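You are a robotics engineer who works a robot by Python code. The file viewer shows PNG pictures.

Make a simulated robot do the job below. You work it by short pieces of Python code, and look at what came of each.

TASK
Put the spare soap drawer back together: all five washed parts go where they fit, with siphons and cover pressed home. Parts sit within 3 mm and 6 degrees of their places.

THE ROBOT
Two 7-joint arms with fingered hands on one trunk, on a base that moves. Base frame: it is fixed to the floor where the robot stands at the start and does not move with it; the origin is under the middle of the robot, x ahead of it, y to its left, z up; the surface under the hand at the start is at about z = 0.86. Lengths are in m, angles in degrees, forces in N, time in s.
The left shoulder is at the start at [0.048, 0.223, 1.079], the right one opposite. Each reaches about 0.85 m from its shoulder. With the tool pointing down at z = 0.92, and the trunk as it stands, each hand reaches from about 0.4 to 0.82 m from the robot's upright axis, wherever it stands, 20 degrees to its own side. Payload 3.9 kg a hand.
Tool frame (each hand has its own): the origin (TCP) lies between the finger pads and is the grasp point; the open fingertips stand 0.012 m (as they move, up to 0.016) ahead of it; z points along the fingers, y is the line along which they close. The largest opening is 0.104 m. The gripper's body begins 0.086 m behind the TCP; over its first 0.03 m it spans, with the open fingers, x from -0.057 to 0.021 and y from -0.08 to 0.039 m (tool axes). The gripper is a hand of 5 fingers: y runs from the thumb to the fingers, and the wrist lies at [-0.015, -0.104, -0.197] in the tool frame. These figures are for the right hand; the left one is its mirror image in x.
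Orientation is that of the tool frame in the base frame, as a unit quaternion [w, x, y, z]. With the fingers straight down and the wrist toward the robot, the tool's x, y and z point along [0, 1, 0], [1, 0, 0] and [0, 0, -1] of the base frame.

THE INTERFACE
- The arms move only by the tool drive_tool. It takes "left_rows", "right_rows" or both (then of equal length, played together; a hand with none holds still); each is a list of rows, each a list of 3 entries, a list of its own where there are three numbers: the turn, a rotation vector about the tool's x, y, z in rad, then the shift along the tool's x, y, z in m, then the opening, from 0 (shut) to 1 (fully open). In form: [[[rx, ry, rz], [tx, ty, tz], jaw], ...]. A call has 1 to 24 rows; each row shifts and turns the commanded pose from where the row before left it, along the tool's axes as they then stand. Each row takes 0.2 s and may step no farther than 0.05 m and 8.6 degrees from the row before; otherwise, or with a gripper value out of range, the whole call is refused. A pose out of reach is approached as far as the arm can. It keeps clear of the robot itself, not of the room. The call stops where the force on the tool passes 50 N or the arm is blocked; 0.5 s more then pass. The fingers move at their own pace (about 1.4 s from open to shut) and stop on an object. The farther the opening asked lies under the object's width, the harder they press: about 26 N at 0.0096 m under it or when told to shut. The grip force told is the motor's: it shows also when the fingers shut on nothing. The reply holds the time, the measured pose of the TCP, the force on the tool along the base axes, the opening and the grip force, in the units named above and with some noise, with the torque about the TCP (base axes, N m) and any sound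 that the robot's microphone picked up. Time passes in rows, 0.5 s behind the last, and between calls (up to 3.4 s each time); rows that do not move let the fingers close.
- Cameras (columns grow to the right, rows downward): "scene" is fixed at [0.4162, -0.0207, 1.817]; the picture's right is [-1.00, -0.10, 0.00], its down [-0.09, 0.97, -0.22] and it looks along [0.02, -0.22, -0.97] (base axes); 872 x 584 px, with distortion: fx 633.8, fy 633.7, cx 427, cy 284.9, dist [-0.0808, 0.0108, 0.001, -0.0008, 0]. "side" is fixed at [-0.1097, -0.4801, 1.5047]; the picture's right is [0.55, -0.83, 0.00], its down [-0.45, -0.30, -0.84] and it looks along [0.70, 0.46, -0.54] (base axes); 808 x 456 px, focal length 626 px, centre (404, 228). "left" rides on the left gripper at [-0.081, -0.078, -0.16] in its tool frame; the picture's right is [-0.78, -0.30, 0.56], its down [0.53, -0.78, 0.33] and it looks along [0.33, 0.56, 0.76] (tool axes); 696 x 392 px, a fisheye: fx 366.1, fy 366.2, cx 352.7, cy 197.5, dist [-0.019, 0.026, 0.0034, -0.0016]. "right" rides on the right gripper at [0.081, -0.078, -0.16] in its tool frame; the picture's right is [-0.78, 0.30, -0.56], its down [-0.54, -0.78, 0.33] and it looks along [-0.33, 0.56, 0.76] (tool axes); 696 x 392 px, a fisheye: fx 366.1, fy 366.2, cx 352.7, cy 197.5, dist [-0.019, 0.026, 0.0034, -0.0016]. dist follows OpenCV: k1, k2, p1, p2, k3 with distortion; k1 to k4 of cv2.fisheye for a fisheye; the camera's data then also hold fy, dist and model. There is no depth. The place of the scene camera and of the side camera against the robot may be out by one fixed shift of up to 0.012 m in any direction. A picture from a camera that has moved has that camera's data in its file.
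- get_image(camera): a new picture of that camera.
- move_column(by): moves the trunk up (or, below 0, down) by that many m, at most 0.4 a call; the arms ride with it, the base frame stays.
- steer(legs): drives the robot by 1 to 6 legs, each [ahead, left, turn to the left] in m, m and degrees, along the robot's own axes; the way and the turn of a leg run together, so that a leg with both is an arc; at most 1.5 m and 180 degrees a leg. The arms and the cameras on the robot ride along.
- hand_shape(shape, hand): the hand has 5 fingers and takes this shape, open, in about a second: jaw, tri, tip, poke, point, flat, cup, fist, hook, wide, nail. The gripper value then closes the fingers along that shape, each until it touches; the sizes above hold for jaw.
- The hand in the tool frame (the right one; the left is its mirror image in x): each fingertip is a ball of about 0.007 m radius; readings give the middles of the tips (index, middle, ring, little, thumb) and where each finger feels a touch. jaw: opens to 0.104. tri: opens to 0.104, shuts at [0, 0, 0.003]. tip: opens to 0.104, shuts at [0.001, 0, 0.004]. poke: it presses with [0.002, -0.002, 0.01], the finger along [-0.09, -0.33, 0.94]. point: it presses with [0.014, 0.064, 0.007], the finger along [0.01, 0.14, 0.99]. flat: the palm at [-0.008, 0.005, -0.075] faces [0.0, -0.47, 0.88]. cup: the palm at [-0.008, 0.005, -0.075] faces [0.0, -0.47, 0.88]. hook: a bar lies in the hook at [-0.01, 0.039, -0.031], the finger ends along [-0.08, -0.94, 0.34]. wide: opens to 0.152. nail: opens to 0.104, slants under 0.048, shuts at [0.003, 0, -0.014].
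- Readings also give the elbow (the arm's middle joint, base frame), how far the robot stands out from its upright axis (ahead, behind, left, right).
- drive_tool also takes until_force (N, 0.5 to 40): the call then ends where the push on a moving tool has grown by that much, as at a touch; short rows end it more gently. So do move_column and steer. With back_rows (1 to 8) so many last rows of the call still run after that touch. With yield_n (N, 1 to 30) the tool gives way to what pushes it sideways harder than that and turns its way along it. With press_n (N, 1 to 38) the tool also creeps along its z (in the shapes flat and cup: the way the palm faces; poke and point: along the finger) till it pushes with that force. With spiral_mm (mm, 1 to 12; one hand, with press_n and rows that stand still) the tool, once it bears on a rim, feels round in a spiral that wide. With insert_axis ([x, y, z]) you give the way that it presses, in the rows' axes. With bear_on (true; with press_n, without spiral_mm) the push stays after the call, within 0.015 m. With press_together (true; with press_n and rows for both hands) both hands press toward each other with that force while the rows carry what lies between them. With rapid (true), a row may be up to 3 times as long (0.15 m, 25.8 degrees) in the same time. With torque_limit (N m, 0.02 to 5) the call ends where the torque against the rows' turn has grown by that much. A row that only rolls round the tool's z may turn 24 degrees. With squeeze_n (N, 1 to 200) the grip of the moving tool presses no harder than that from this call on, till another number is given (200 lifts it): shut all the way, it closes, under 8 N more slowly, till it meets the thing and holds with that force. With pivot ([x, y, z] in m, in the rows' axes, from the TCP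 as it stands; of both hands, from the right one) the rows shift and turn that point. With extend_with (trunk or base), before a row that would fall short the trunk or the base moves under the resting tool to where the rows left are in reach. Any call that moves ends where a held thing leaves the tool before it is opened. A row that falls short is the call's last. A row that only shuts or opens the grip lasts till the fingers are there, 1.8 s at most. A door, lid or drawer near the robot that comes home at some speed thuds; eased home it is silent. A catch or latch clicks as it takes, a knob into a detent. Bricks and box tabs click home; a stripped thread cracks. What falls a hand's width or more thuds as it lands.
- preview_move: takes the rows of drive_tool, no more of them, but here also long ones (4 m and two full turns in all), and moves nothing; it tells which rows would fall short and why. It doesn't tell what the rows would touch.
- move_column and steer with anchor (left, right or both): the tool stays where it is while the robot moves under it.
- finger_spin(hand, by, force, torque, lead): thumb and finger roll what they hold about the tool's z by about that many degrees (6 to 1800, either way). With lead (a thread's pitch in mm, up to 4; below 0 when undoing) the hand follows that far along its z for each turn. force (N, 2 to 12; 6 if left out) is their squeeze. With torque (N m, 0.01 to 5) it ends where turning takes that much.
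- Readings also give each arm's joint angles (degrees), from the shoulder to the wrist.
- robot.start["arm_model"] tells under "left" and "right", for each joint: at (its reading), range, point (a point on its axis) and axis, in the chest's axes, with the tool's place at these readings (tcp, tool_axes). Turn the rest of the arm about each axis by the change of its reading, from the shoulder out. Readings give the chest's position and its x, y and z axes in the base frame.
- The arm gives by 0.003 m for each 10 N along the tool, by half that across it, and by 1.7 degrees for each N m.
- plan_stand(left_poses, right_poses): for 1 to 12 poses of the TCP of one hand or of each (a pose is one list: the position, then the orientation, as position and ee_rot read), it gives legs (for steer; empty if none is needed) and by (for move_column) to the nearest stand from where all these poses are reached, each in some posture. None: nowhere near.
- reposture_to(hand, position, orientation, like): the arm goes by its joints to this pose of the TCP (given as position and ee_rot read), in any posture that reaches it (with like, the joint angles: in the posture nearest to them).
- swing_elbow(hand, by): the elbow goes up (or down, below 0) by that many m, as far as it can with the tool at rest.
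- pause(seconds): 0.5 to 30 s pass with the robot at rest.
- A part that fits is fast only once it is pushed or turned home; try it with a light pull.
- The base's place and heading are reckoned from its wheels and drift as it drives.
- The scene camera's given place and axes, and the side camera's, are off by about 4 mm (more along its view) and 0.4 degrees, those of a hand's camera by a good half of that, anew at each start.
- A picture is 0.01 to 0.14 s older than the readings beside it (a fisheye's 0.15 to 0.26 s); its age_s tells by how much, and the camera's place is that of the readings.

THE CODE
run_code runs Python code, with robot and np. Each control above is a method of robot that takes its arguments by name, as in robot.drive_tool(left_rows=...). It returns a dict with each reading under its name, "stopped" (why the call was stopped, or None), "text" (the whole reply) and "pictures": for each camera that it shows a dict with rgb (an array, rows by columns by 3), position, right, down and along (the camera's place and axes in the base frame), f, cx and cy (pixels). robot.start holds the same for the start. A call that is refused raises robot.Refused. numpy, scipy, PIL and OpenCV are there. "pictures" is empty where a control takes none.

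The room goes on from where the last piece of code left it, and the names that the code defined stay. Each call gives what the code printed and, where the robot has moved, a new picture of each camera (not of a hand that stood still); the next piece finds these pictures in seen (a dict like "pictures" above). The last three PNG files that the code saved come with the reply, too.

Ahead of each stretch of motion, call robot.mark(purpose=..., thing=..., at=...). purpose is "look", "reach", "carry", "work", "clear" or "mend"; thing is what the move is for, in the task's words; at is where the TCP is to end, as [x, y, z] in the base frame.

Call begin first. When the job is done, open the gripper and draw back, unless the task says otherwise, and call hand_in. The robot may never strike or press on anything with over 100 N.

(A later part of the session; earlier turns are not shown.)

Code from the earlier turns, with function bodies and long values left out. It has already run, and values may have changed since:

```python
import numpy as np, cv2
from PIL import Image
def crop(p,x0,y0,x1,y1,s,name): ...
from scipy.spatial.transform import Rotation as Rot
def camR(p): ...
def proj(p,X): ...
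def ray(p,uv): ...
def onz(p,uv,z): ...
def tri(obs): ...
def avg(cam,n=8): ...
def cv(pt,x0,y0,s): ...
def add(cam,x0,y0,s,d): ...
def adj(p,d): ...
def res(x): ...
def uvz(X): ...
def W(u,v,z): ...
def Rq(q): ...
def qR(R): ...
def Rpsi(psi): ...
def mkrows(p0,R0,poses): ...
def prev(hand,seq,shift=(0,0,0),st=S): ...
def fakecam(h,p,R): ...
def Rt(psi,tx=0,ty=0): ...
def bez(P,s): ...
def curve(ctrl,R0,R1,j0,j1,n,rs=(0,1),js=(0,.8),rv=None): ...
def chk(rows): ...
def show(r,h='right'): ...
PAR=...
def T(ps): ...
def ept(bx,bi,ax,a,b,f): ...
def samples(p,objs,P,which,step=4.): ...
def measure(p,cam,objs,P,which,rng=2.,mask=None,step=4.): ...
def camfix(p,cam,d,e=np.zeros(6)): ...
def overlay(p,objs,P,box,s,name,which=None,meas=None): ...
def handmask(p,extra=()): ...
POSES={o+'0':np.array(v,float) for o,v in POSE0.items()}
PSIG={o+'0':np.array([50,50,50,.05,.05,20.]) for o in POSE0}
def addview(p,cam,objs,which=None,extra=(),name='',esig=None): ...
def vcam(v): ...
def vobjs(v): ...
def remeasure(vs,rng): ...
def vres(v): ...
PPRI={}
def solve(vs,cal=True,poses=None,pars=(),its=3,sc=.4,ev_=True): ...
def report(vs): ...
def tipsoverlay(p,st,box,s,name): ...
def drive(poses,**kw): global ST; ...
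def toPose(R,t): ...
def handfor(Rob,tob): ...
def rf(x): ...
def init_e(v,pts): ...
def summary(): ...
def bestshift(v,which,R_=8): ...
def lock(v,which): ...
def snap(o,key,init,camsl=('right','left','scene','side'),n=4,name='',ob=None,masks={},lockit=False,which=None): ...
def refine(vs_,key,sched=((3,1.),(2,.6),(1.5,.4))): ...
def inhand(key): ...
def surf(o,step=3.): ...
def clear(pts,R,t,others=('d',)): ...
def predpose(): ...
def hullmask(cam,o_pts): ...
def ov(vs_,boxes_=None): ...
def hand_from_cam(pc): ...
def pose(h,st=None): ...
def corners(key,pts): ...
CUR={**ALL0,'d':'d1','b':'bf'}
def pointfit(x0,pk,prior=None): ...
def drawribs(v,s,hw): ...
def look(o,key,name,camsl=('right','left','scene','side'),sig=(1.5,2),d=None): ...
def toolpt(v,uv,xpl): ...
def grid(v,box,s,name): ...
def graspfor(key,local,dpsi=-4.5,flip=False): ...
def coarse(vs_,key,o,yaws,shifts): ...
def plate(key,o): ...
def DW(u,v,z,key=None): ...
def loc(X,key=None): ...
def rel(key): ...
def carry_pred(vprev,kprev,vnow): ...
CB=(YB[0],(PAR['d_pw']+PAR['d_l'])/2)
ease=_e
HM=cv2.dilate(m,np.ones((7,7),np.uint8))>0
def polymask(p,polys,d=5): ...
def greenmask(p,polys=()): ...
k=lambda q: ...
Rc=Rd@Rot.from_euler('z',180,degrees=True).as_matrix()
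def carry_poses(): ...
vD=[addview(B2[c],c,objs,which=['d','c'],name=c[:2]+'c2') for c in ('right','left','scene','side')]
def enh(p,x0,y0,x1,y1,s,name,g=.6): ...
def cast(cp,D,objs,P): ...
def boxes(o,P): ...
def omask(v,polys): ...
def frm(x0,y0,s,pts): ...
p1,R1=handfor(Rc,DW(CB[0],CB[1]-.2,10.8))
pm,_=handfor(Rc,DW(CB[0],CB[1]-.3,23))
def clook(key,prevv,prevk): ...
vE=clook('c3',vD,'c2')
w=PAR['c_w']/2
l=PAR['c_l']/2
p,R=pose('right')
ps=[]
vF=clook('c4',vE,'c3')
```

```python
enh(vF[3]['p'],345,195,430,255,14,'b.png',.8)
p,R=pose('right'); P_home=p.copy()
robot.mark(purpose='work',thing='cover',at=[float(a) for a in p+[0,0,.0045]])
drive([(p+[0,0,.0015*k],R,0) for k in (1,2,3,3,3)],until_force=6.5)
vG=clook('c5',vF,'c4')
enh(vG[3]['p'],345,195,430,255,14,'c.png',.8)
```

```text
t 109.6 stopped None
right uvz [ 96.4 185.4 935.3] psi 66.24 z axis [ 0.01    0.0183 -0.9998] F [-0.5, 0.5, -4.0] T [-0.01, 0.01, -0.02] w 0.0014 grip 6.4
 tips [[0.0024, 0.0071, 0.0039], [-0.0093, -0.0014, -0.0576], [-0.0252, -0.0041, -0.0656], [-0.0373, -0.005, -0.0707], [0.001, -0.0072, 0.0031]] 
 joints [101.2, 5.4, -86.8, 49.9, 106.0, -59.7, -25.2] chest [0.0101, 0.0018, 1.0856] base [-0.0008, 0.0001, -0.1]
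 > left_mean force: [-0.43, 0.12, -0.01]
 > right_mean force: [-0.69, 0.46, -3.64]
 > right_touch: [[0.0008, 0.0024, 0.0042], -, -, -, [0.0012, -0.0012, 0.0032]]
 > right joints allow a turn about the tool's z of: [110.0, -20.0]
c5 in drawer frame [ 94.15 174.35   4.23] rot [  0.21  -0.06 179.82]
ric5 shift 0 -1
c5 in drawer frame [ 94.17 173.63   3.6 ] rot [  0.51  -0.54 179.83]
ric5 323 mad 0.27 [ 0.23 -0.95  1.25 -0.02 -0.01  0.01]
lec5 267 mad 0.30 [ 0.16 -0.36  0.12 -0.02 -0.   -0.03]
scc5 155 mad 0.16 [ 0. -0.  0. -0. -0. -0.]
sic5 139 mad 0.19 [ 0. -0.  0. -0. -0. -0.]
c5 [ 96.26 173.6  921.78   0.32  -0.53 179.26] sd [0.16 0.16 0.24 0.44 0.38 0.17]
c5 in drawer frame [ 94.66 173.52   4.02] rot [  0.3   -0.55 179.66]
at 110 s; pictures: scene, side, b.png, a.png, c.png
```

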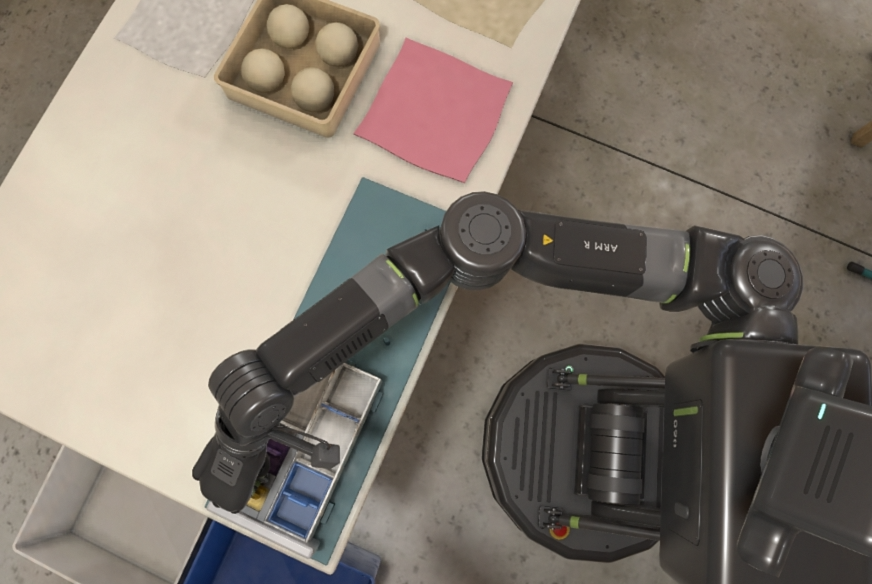

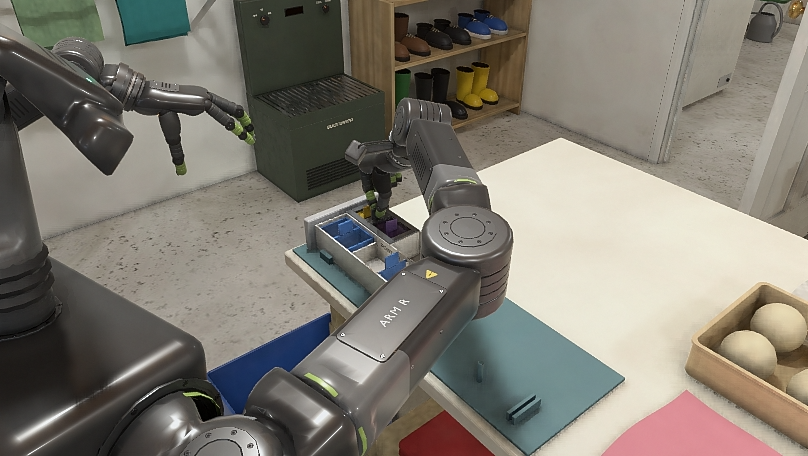

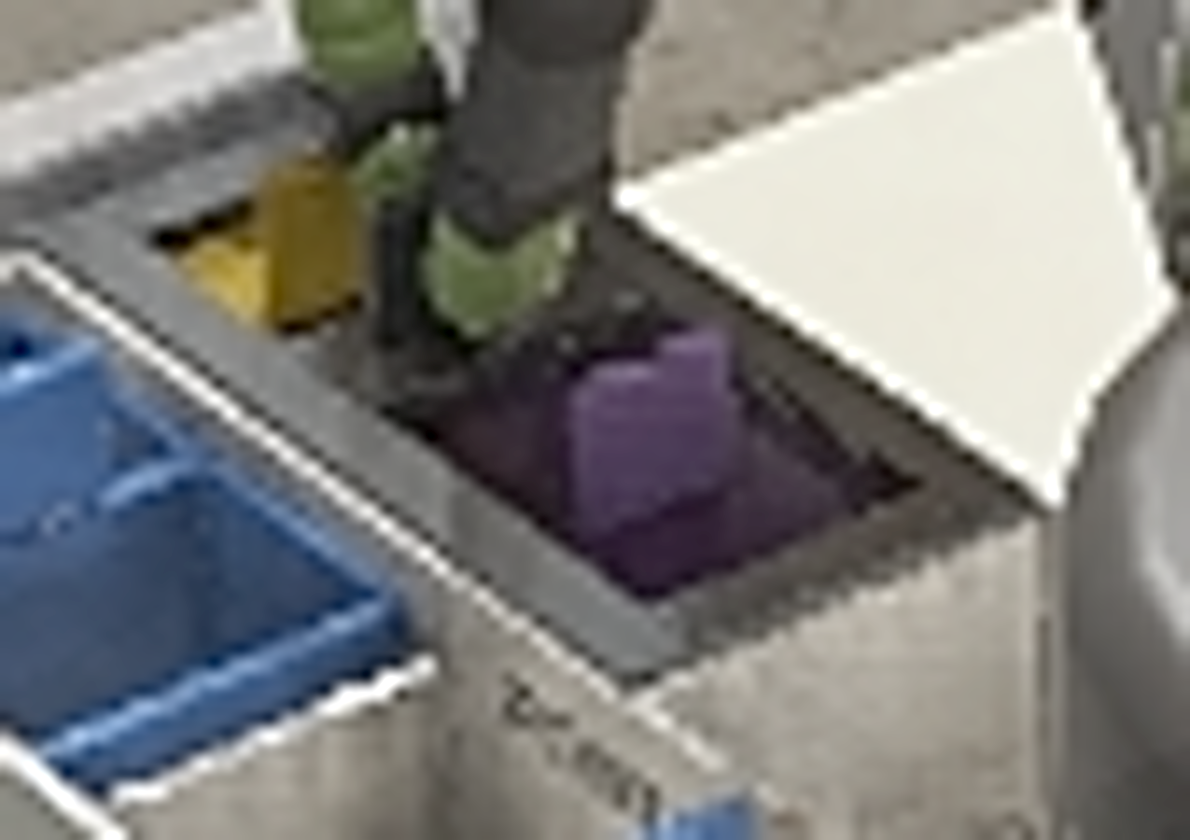

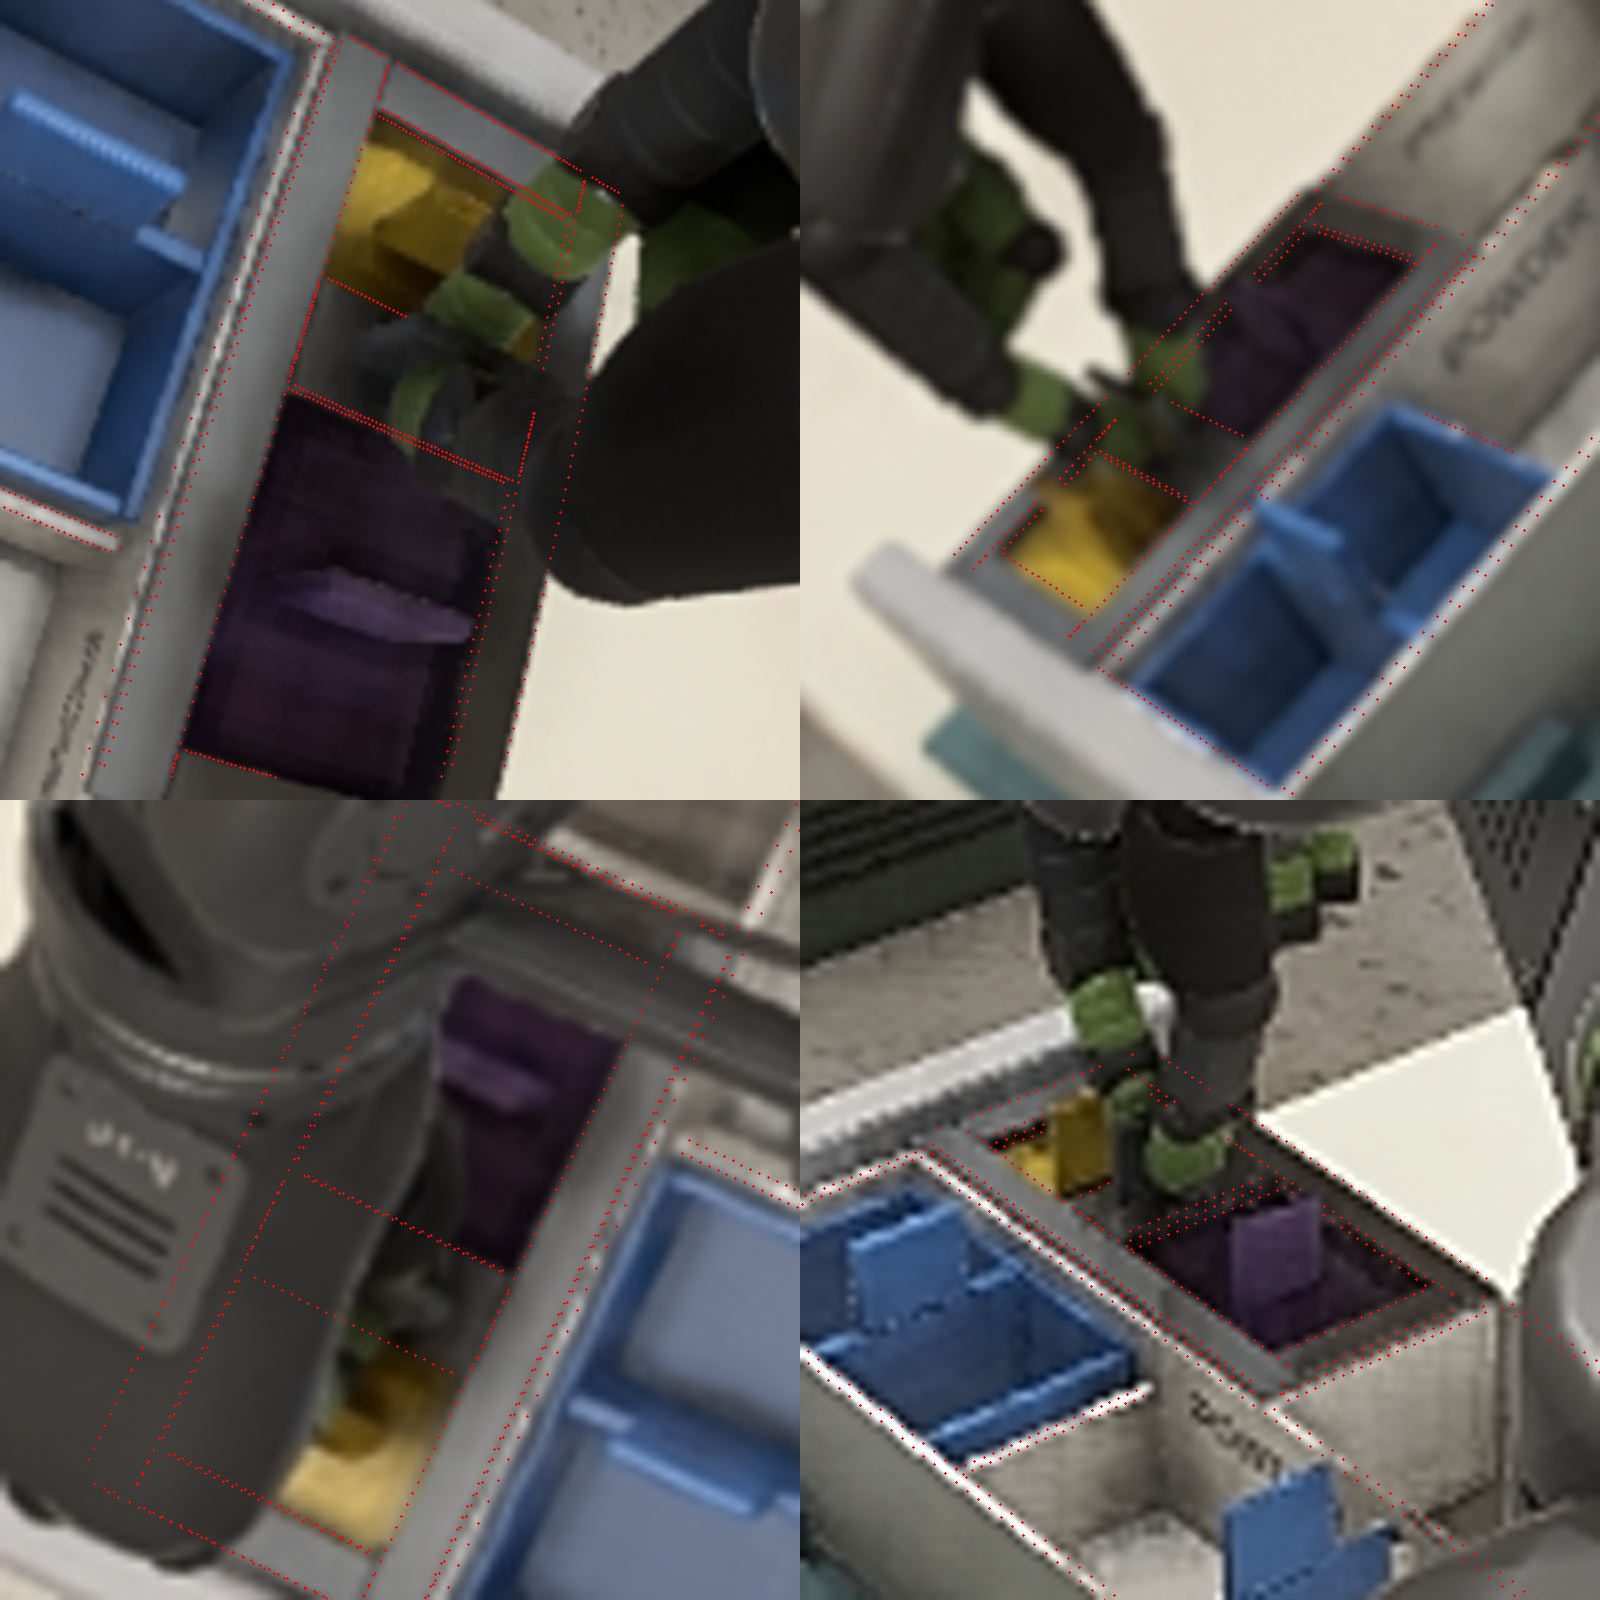

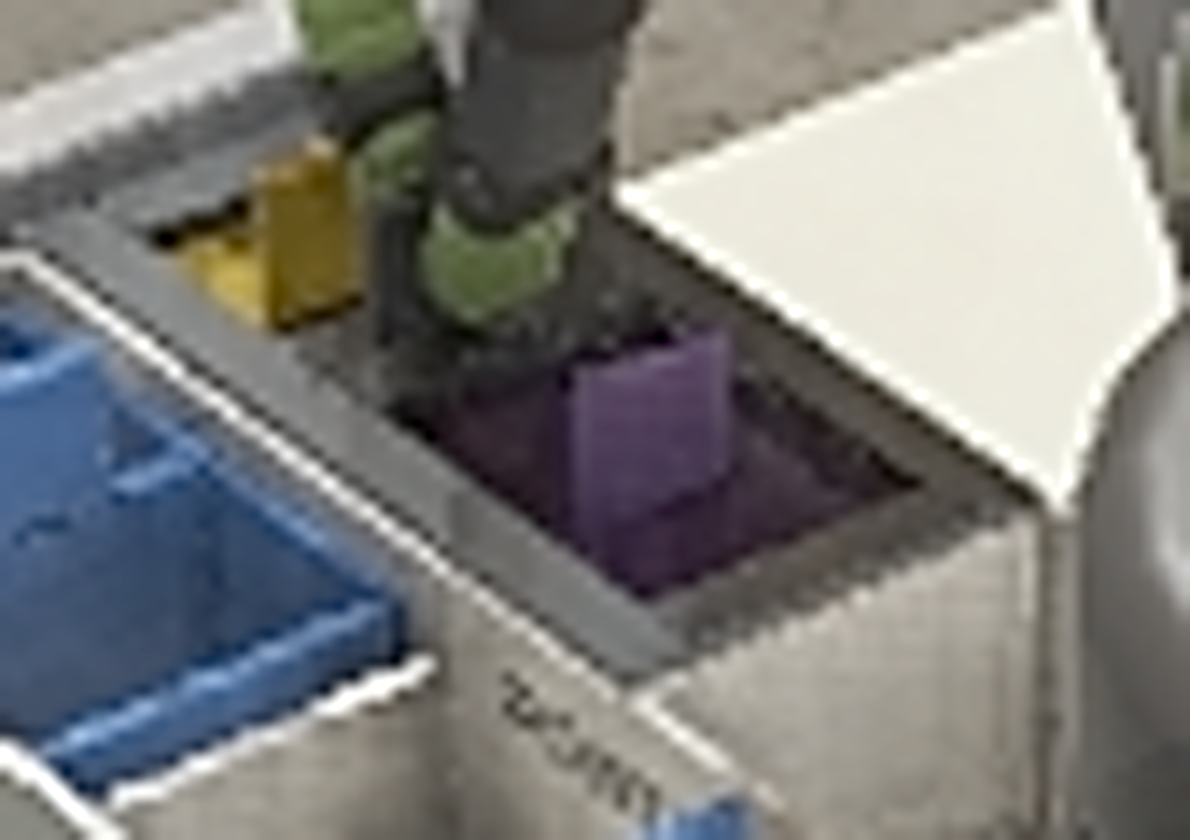

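```python
p,R=pose('right')
pE=np.array([.50,-.17,1.06]); RE=Rpsi(20)
p0=p-[0,0,.0028]; pu=p0+[0,0,.022]
ps=[(p0,R,0),(p0,R,.075),(p0+[0,0,.004],R,.075),(p0+[0,0,.012],R,.075),(pu,R,.075)]
_e=ease
def ease(n,a=.3):
    t=(np.arange(n)+.5)/n; v=np.minimum(1,np.minimum(t/a+.5,(1-t)/a+.15)); return np.cumsum(v)/v.sum()
ps+=curve([pu,pu+[0,0,.085],pE+[.03,.09,.01],pE],R,RE,.075,1,14,rs=(.12,1),js=(.08,.8))
ease=_e
rows=mkrows(p,R,ps); print(chk(rows)); print(robot.preview_move(right_rows=rows)['text'])
for q,Q,j in ps: print(uvz(q)[0],round(j,2))
robot.mark(purpose='clear',thing='cover',at=[float(a) for a in pE])
drive(ps)
```

```text
(np.float64(0.026866068595697252), np.float64(4.384432627914268))
every row is in reach
right fingertips at the last pose, as now bent (base frame): [[0.505, -0.167, 1.057], [0.5, -0.181, 1.119], [0.503, -0.196, 1.127], [0.506, -0.208, 1.132], [0.492, -0.173, 1.058]]
[ 97.  186.2 930.8] 0
[ 97.  186.2 930.8] 0.07
[ 97.  186.2 934.8] 0.07
[ 97.  186.2 942.8] 0.07
[ 97.  186.2 952.8] 0.07
[ 96.3 183.9 969.2] 0.08
[ 93.3 173.8 989.6] 0.13
[  88.   155.4 1008.3] 0.24
[  81.9  133.5 1022.6] 0.34
[  75.6  109.8 1033.6] 0.45
[  69.4   85.2 1042.3] 0.56
[  63.4   59.9 1049.2] 0.67
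[  57.7   34.2 1054.4] 0.77
[  52.5    8.1 1058.3] 0.88
[  48.   -18.2 1060.7] 0.99
[  44.3  -44.4 1061.7] 1.0
[  42.3  -64.3 1061.5] 1.0
[  41.5  -77.9 1060.7] 1.0
[  41.3  -85.1 1060. ] 1.0
t 114.6 stopped None
right uvz [  41.7  -86.9 1059.3] psi 20.20 z axis [ 0.009   0.0059 -0.9999] F [0.9, 0.0, -0.3] T [0.02, 0.01, -0.03] w 0.0905 grip 0.1
 tips [[0.0006, 0.0572, 0.0019], [-0.0092, -0.0035, -0.0468], [-0.0249, -0.0076, -0.0562], [-0.036, -0.0075, -0.062], [-0.0002, -0.0595, 0.0015]] 
 joints [128.2, 51.7, -95.7, 109.2, 90.8, -71.5, 40.2] chest [0.0087, 0.0008, 1.0863] base [-0.0008, 0.0001, -0.1]
 > right joints allow a turn about the tool's z of: [160.0, -130.0]
at 115 s; pictures: scene, right, side
```

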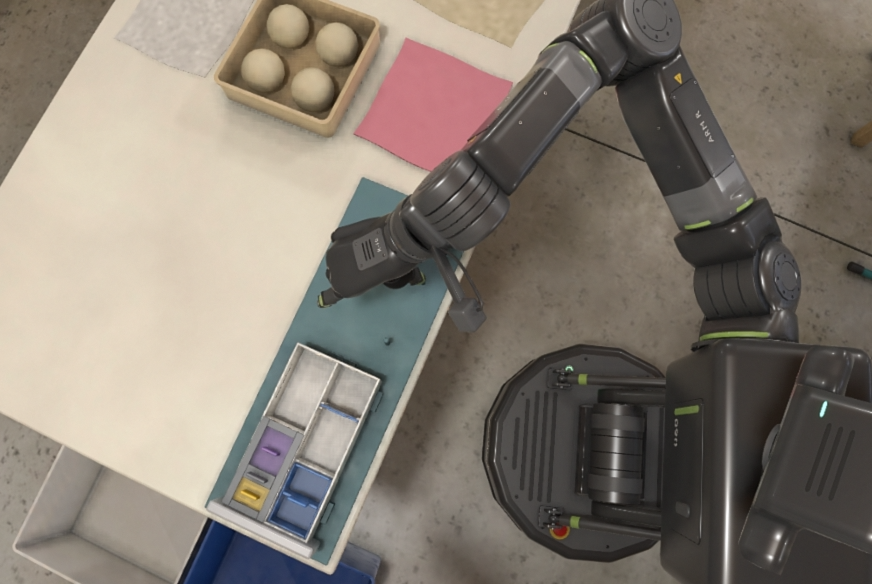

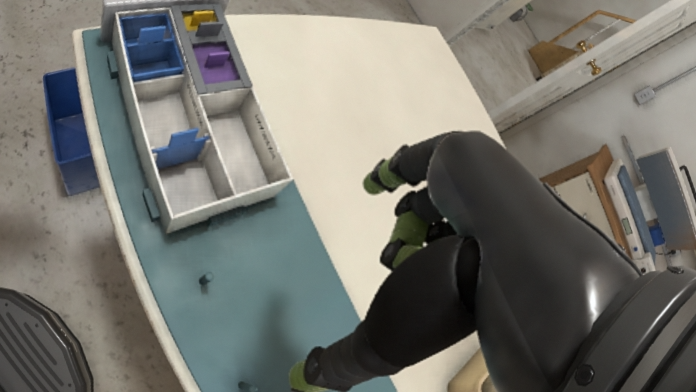

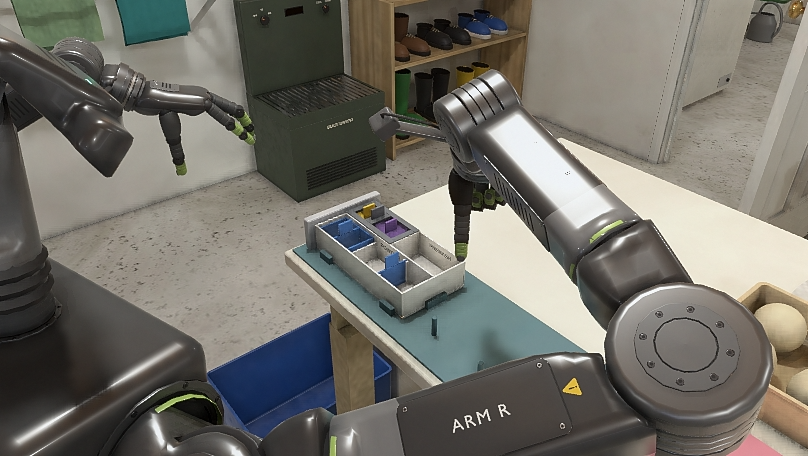

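```python
Bf={c:avg(c,6) for c in ('right','left','scene','side')}
objs={}
for o,k in dict(CUR,c='c5').items():
    POSES[o+'Z']=POSES[k].copy(); PSIG[o+'Z']=np.array([2,2,2,2,2,2.]) if o!='d' else np.array([2,2,.02,.01,.01,1.]); PPRI.pop(o+'Z',None); objs[o]=o+'Z'
vZ=[addview(Bf[c],c,objs,name=c[:2]+'Z') for c in Bf]
for v in vZ: v['mask']=None
vZ[0]['esig']=np.array([1.5,1.5,1.5,.15,.15,.15]); lock(vZ[0],['d'])
for rng,sc in ((2.5,.8),(1.5,.5),(1.5,.4)):
    remeasure(vZ,rng); solve(vZ,cal=False,poses=list(objs.values()),sc=sc)
report(vZ); print('drawer',np.round(POSES['dZ'],2),'start',np.round(POSES['d0'],2))
CUR['d']='dZ'
for o in 'bvypc': rel(o+'Z')
ims=[]
for c,box in (('scene',(195,330,395,570)),('side',(295,180,475,330)),('left',(370,45,600,260)),('right',(80,0,310,240))):
    im=Bf[c]['rgb'][box[1]:box[3],box[0]:box[2]]; s=800/max(im.shape[:2]); im=cv2.resize(np.ascontiguousarray(im),None,fx=s,fy=s,interpolation=cv2.INTER_CUBIC)
    o=np.zeros((800,800,3),np.uint8); o[:im.shape[0],:im.shape[1]]=im[:800,:800]; ims.append(o)
Image.fromarray(np.vstack([np.hstack(ims[:2]),np.hstack(ims[2:])])).save('a.png')
Image.fromarray(np.vstack([robot.start['pictures']['scene']['rgb'],Bf['scene']['rgb']])).save('b.png')
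```

```text
riZ shift 1 -1
riZ 604 mad 0.17 [-1.04  0.61  0.34  0.02  0.08 -0.03]
leZ 445 mad 0.28 [-0.   -0.07  0.19 -0.05 -0.03  0.01]
scZ 500 mad 0.10 [-0.  0. -0.  0.  0.  0.]
siZ 304 mad 0.13 [ 0. -0.  0.  0. -0. -0.]
drawer [  1.07   1.08 917.83  -0.02   0.02  -0.21] start [  0.86   1.07 917.79  -0.01   0.01  -0.01]
bZ in drawer frame [ 31.3  192.35  -6.24] rot [ 0.11  0.92 90.38]
vZ in drawer frame [31.67 64.11 -1.9 ] rot [ 0.71 -0.84 -0.39]
yZ in drawer frame [ 95.22 211.48  -5.74] rot [ 0.8  -1.26 -1.54]
pZ in drawer frame [ 94.68 148.56  -5.64] rot [ 0.49 -1.18 -0.46]
cZ in drawer frame [ 94.6  174.02   4.36] rot [  0.55  -0.91 179.84]
at 120 s; pictures: a.png, b.png
```

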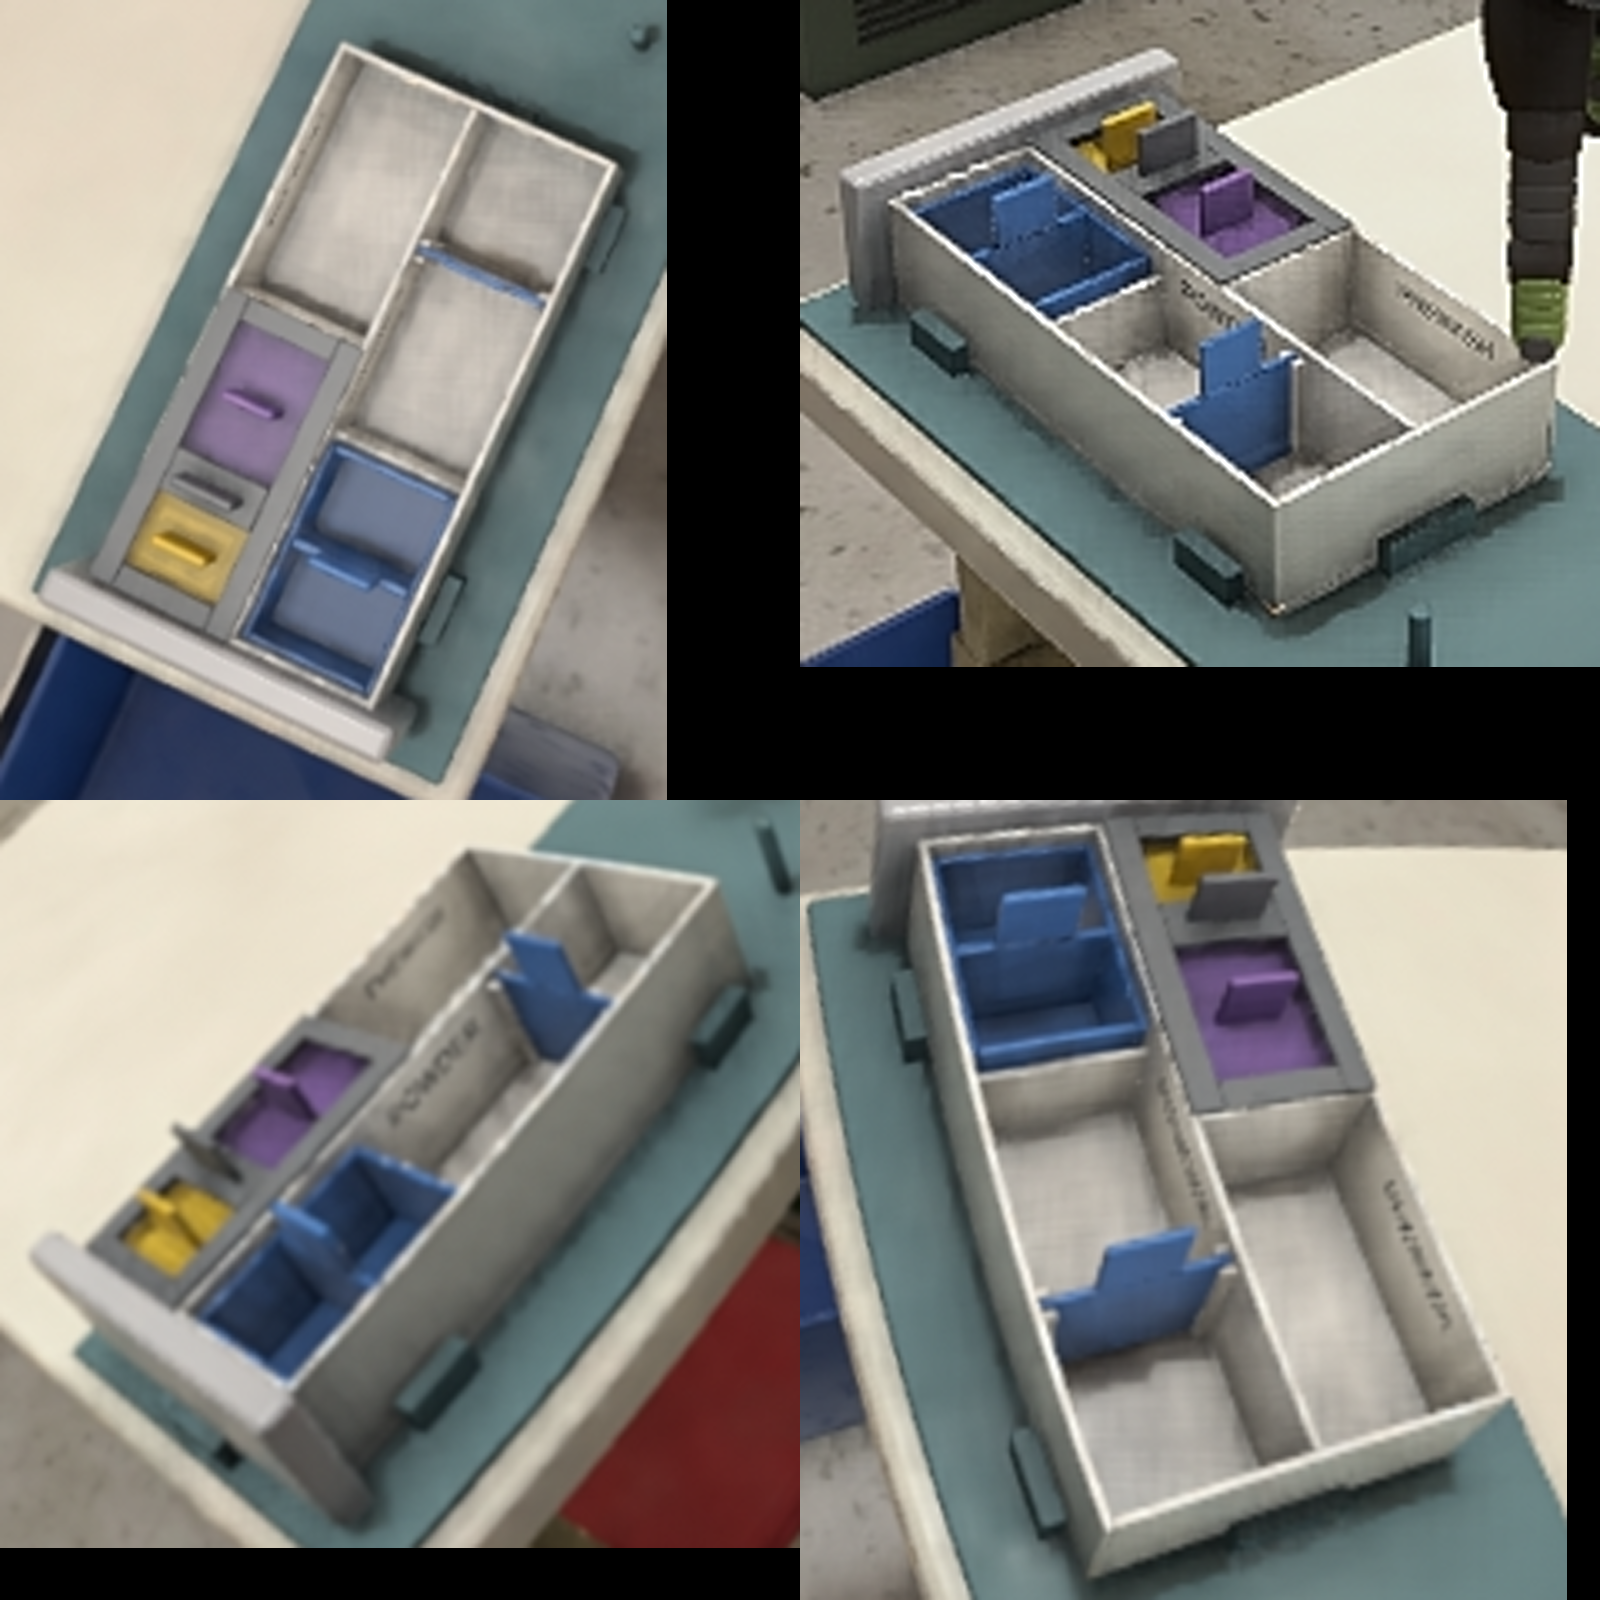

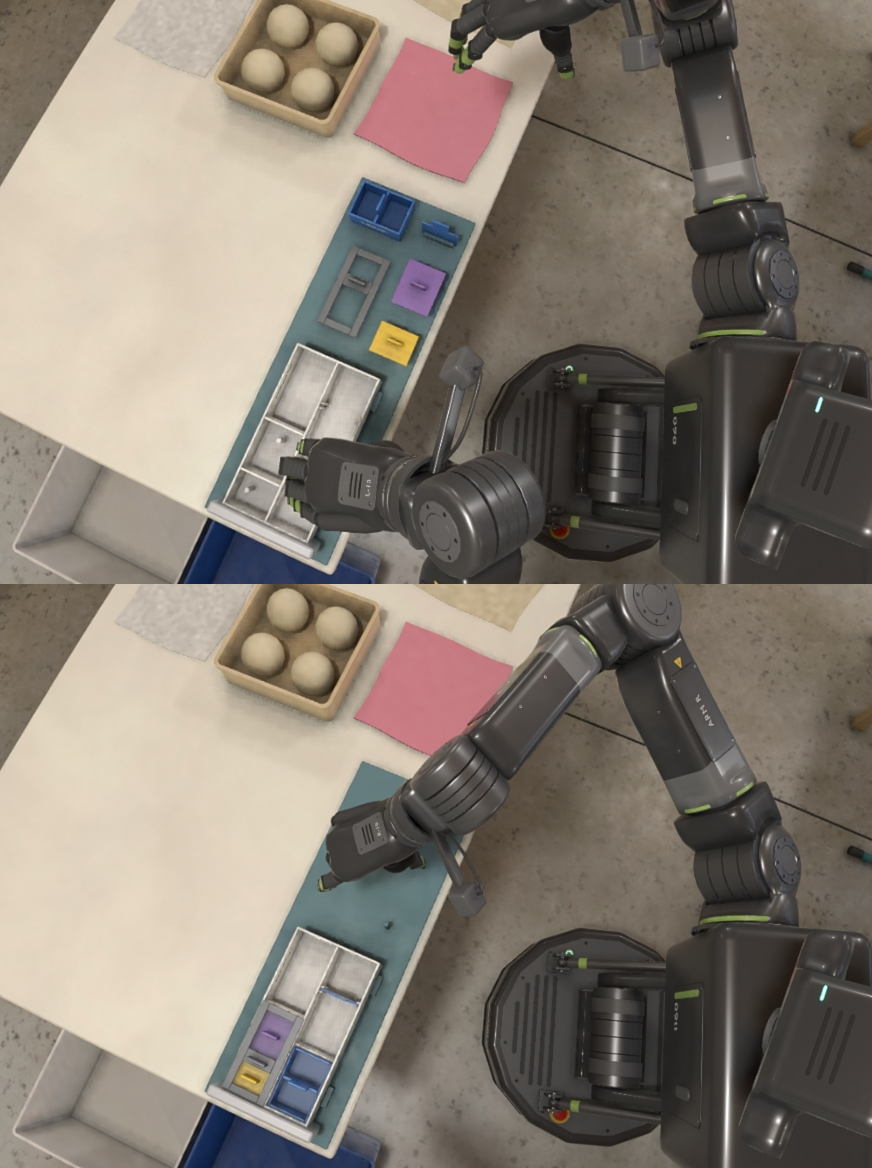

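Request:
hand_in()

```text
Handed in.
```

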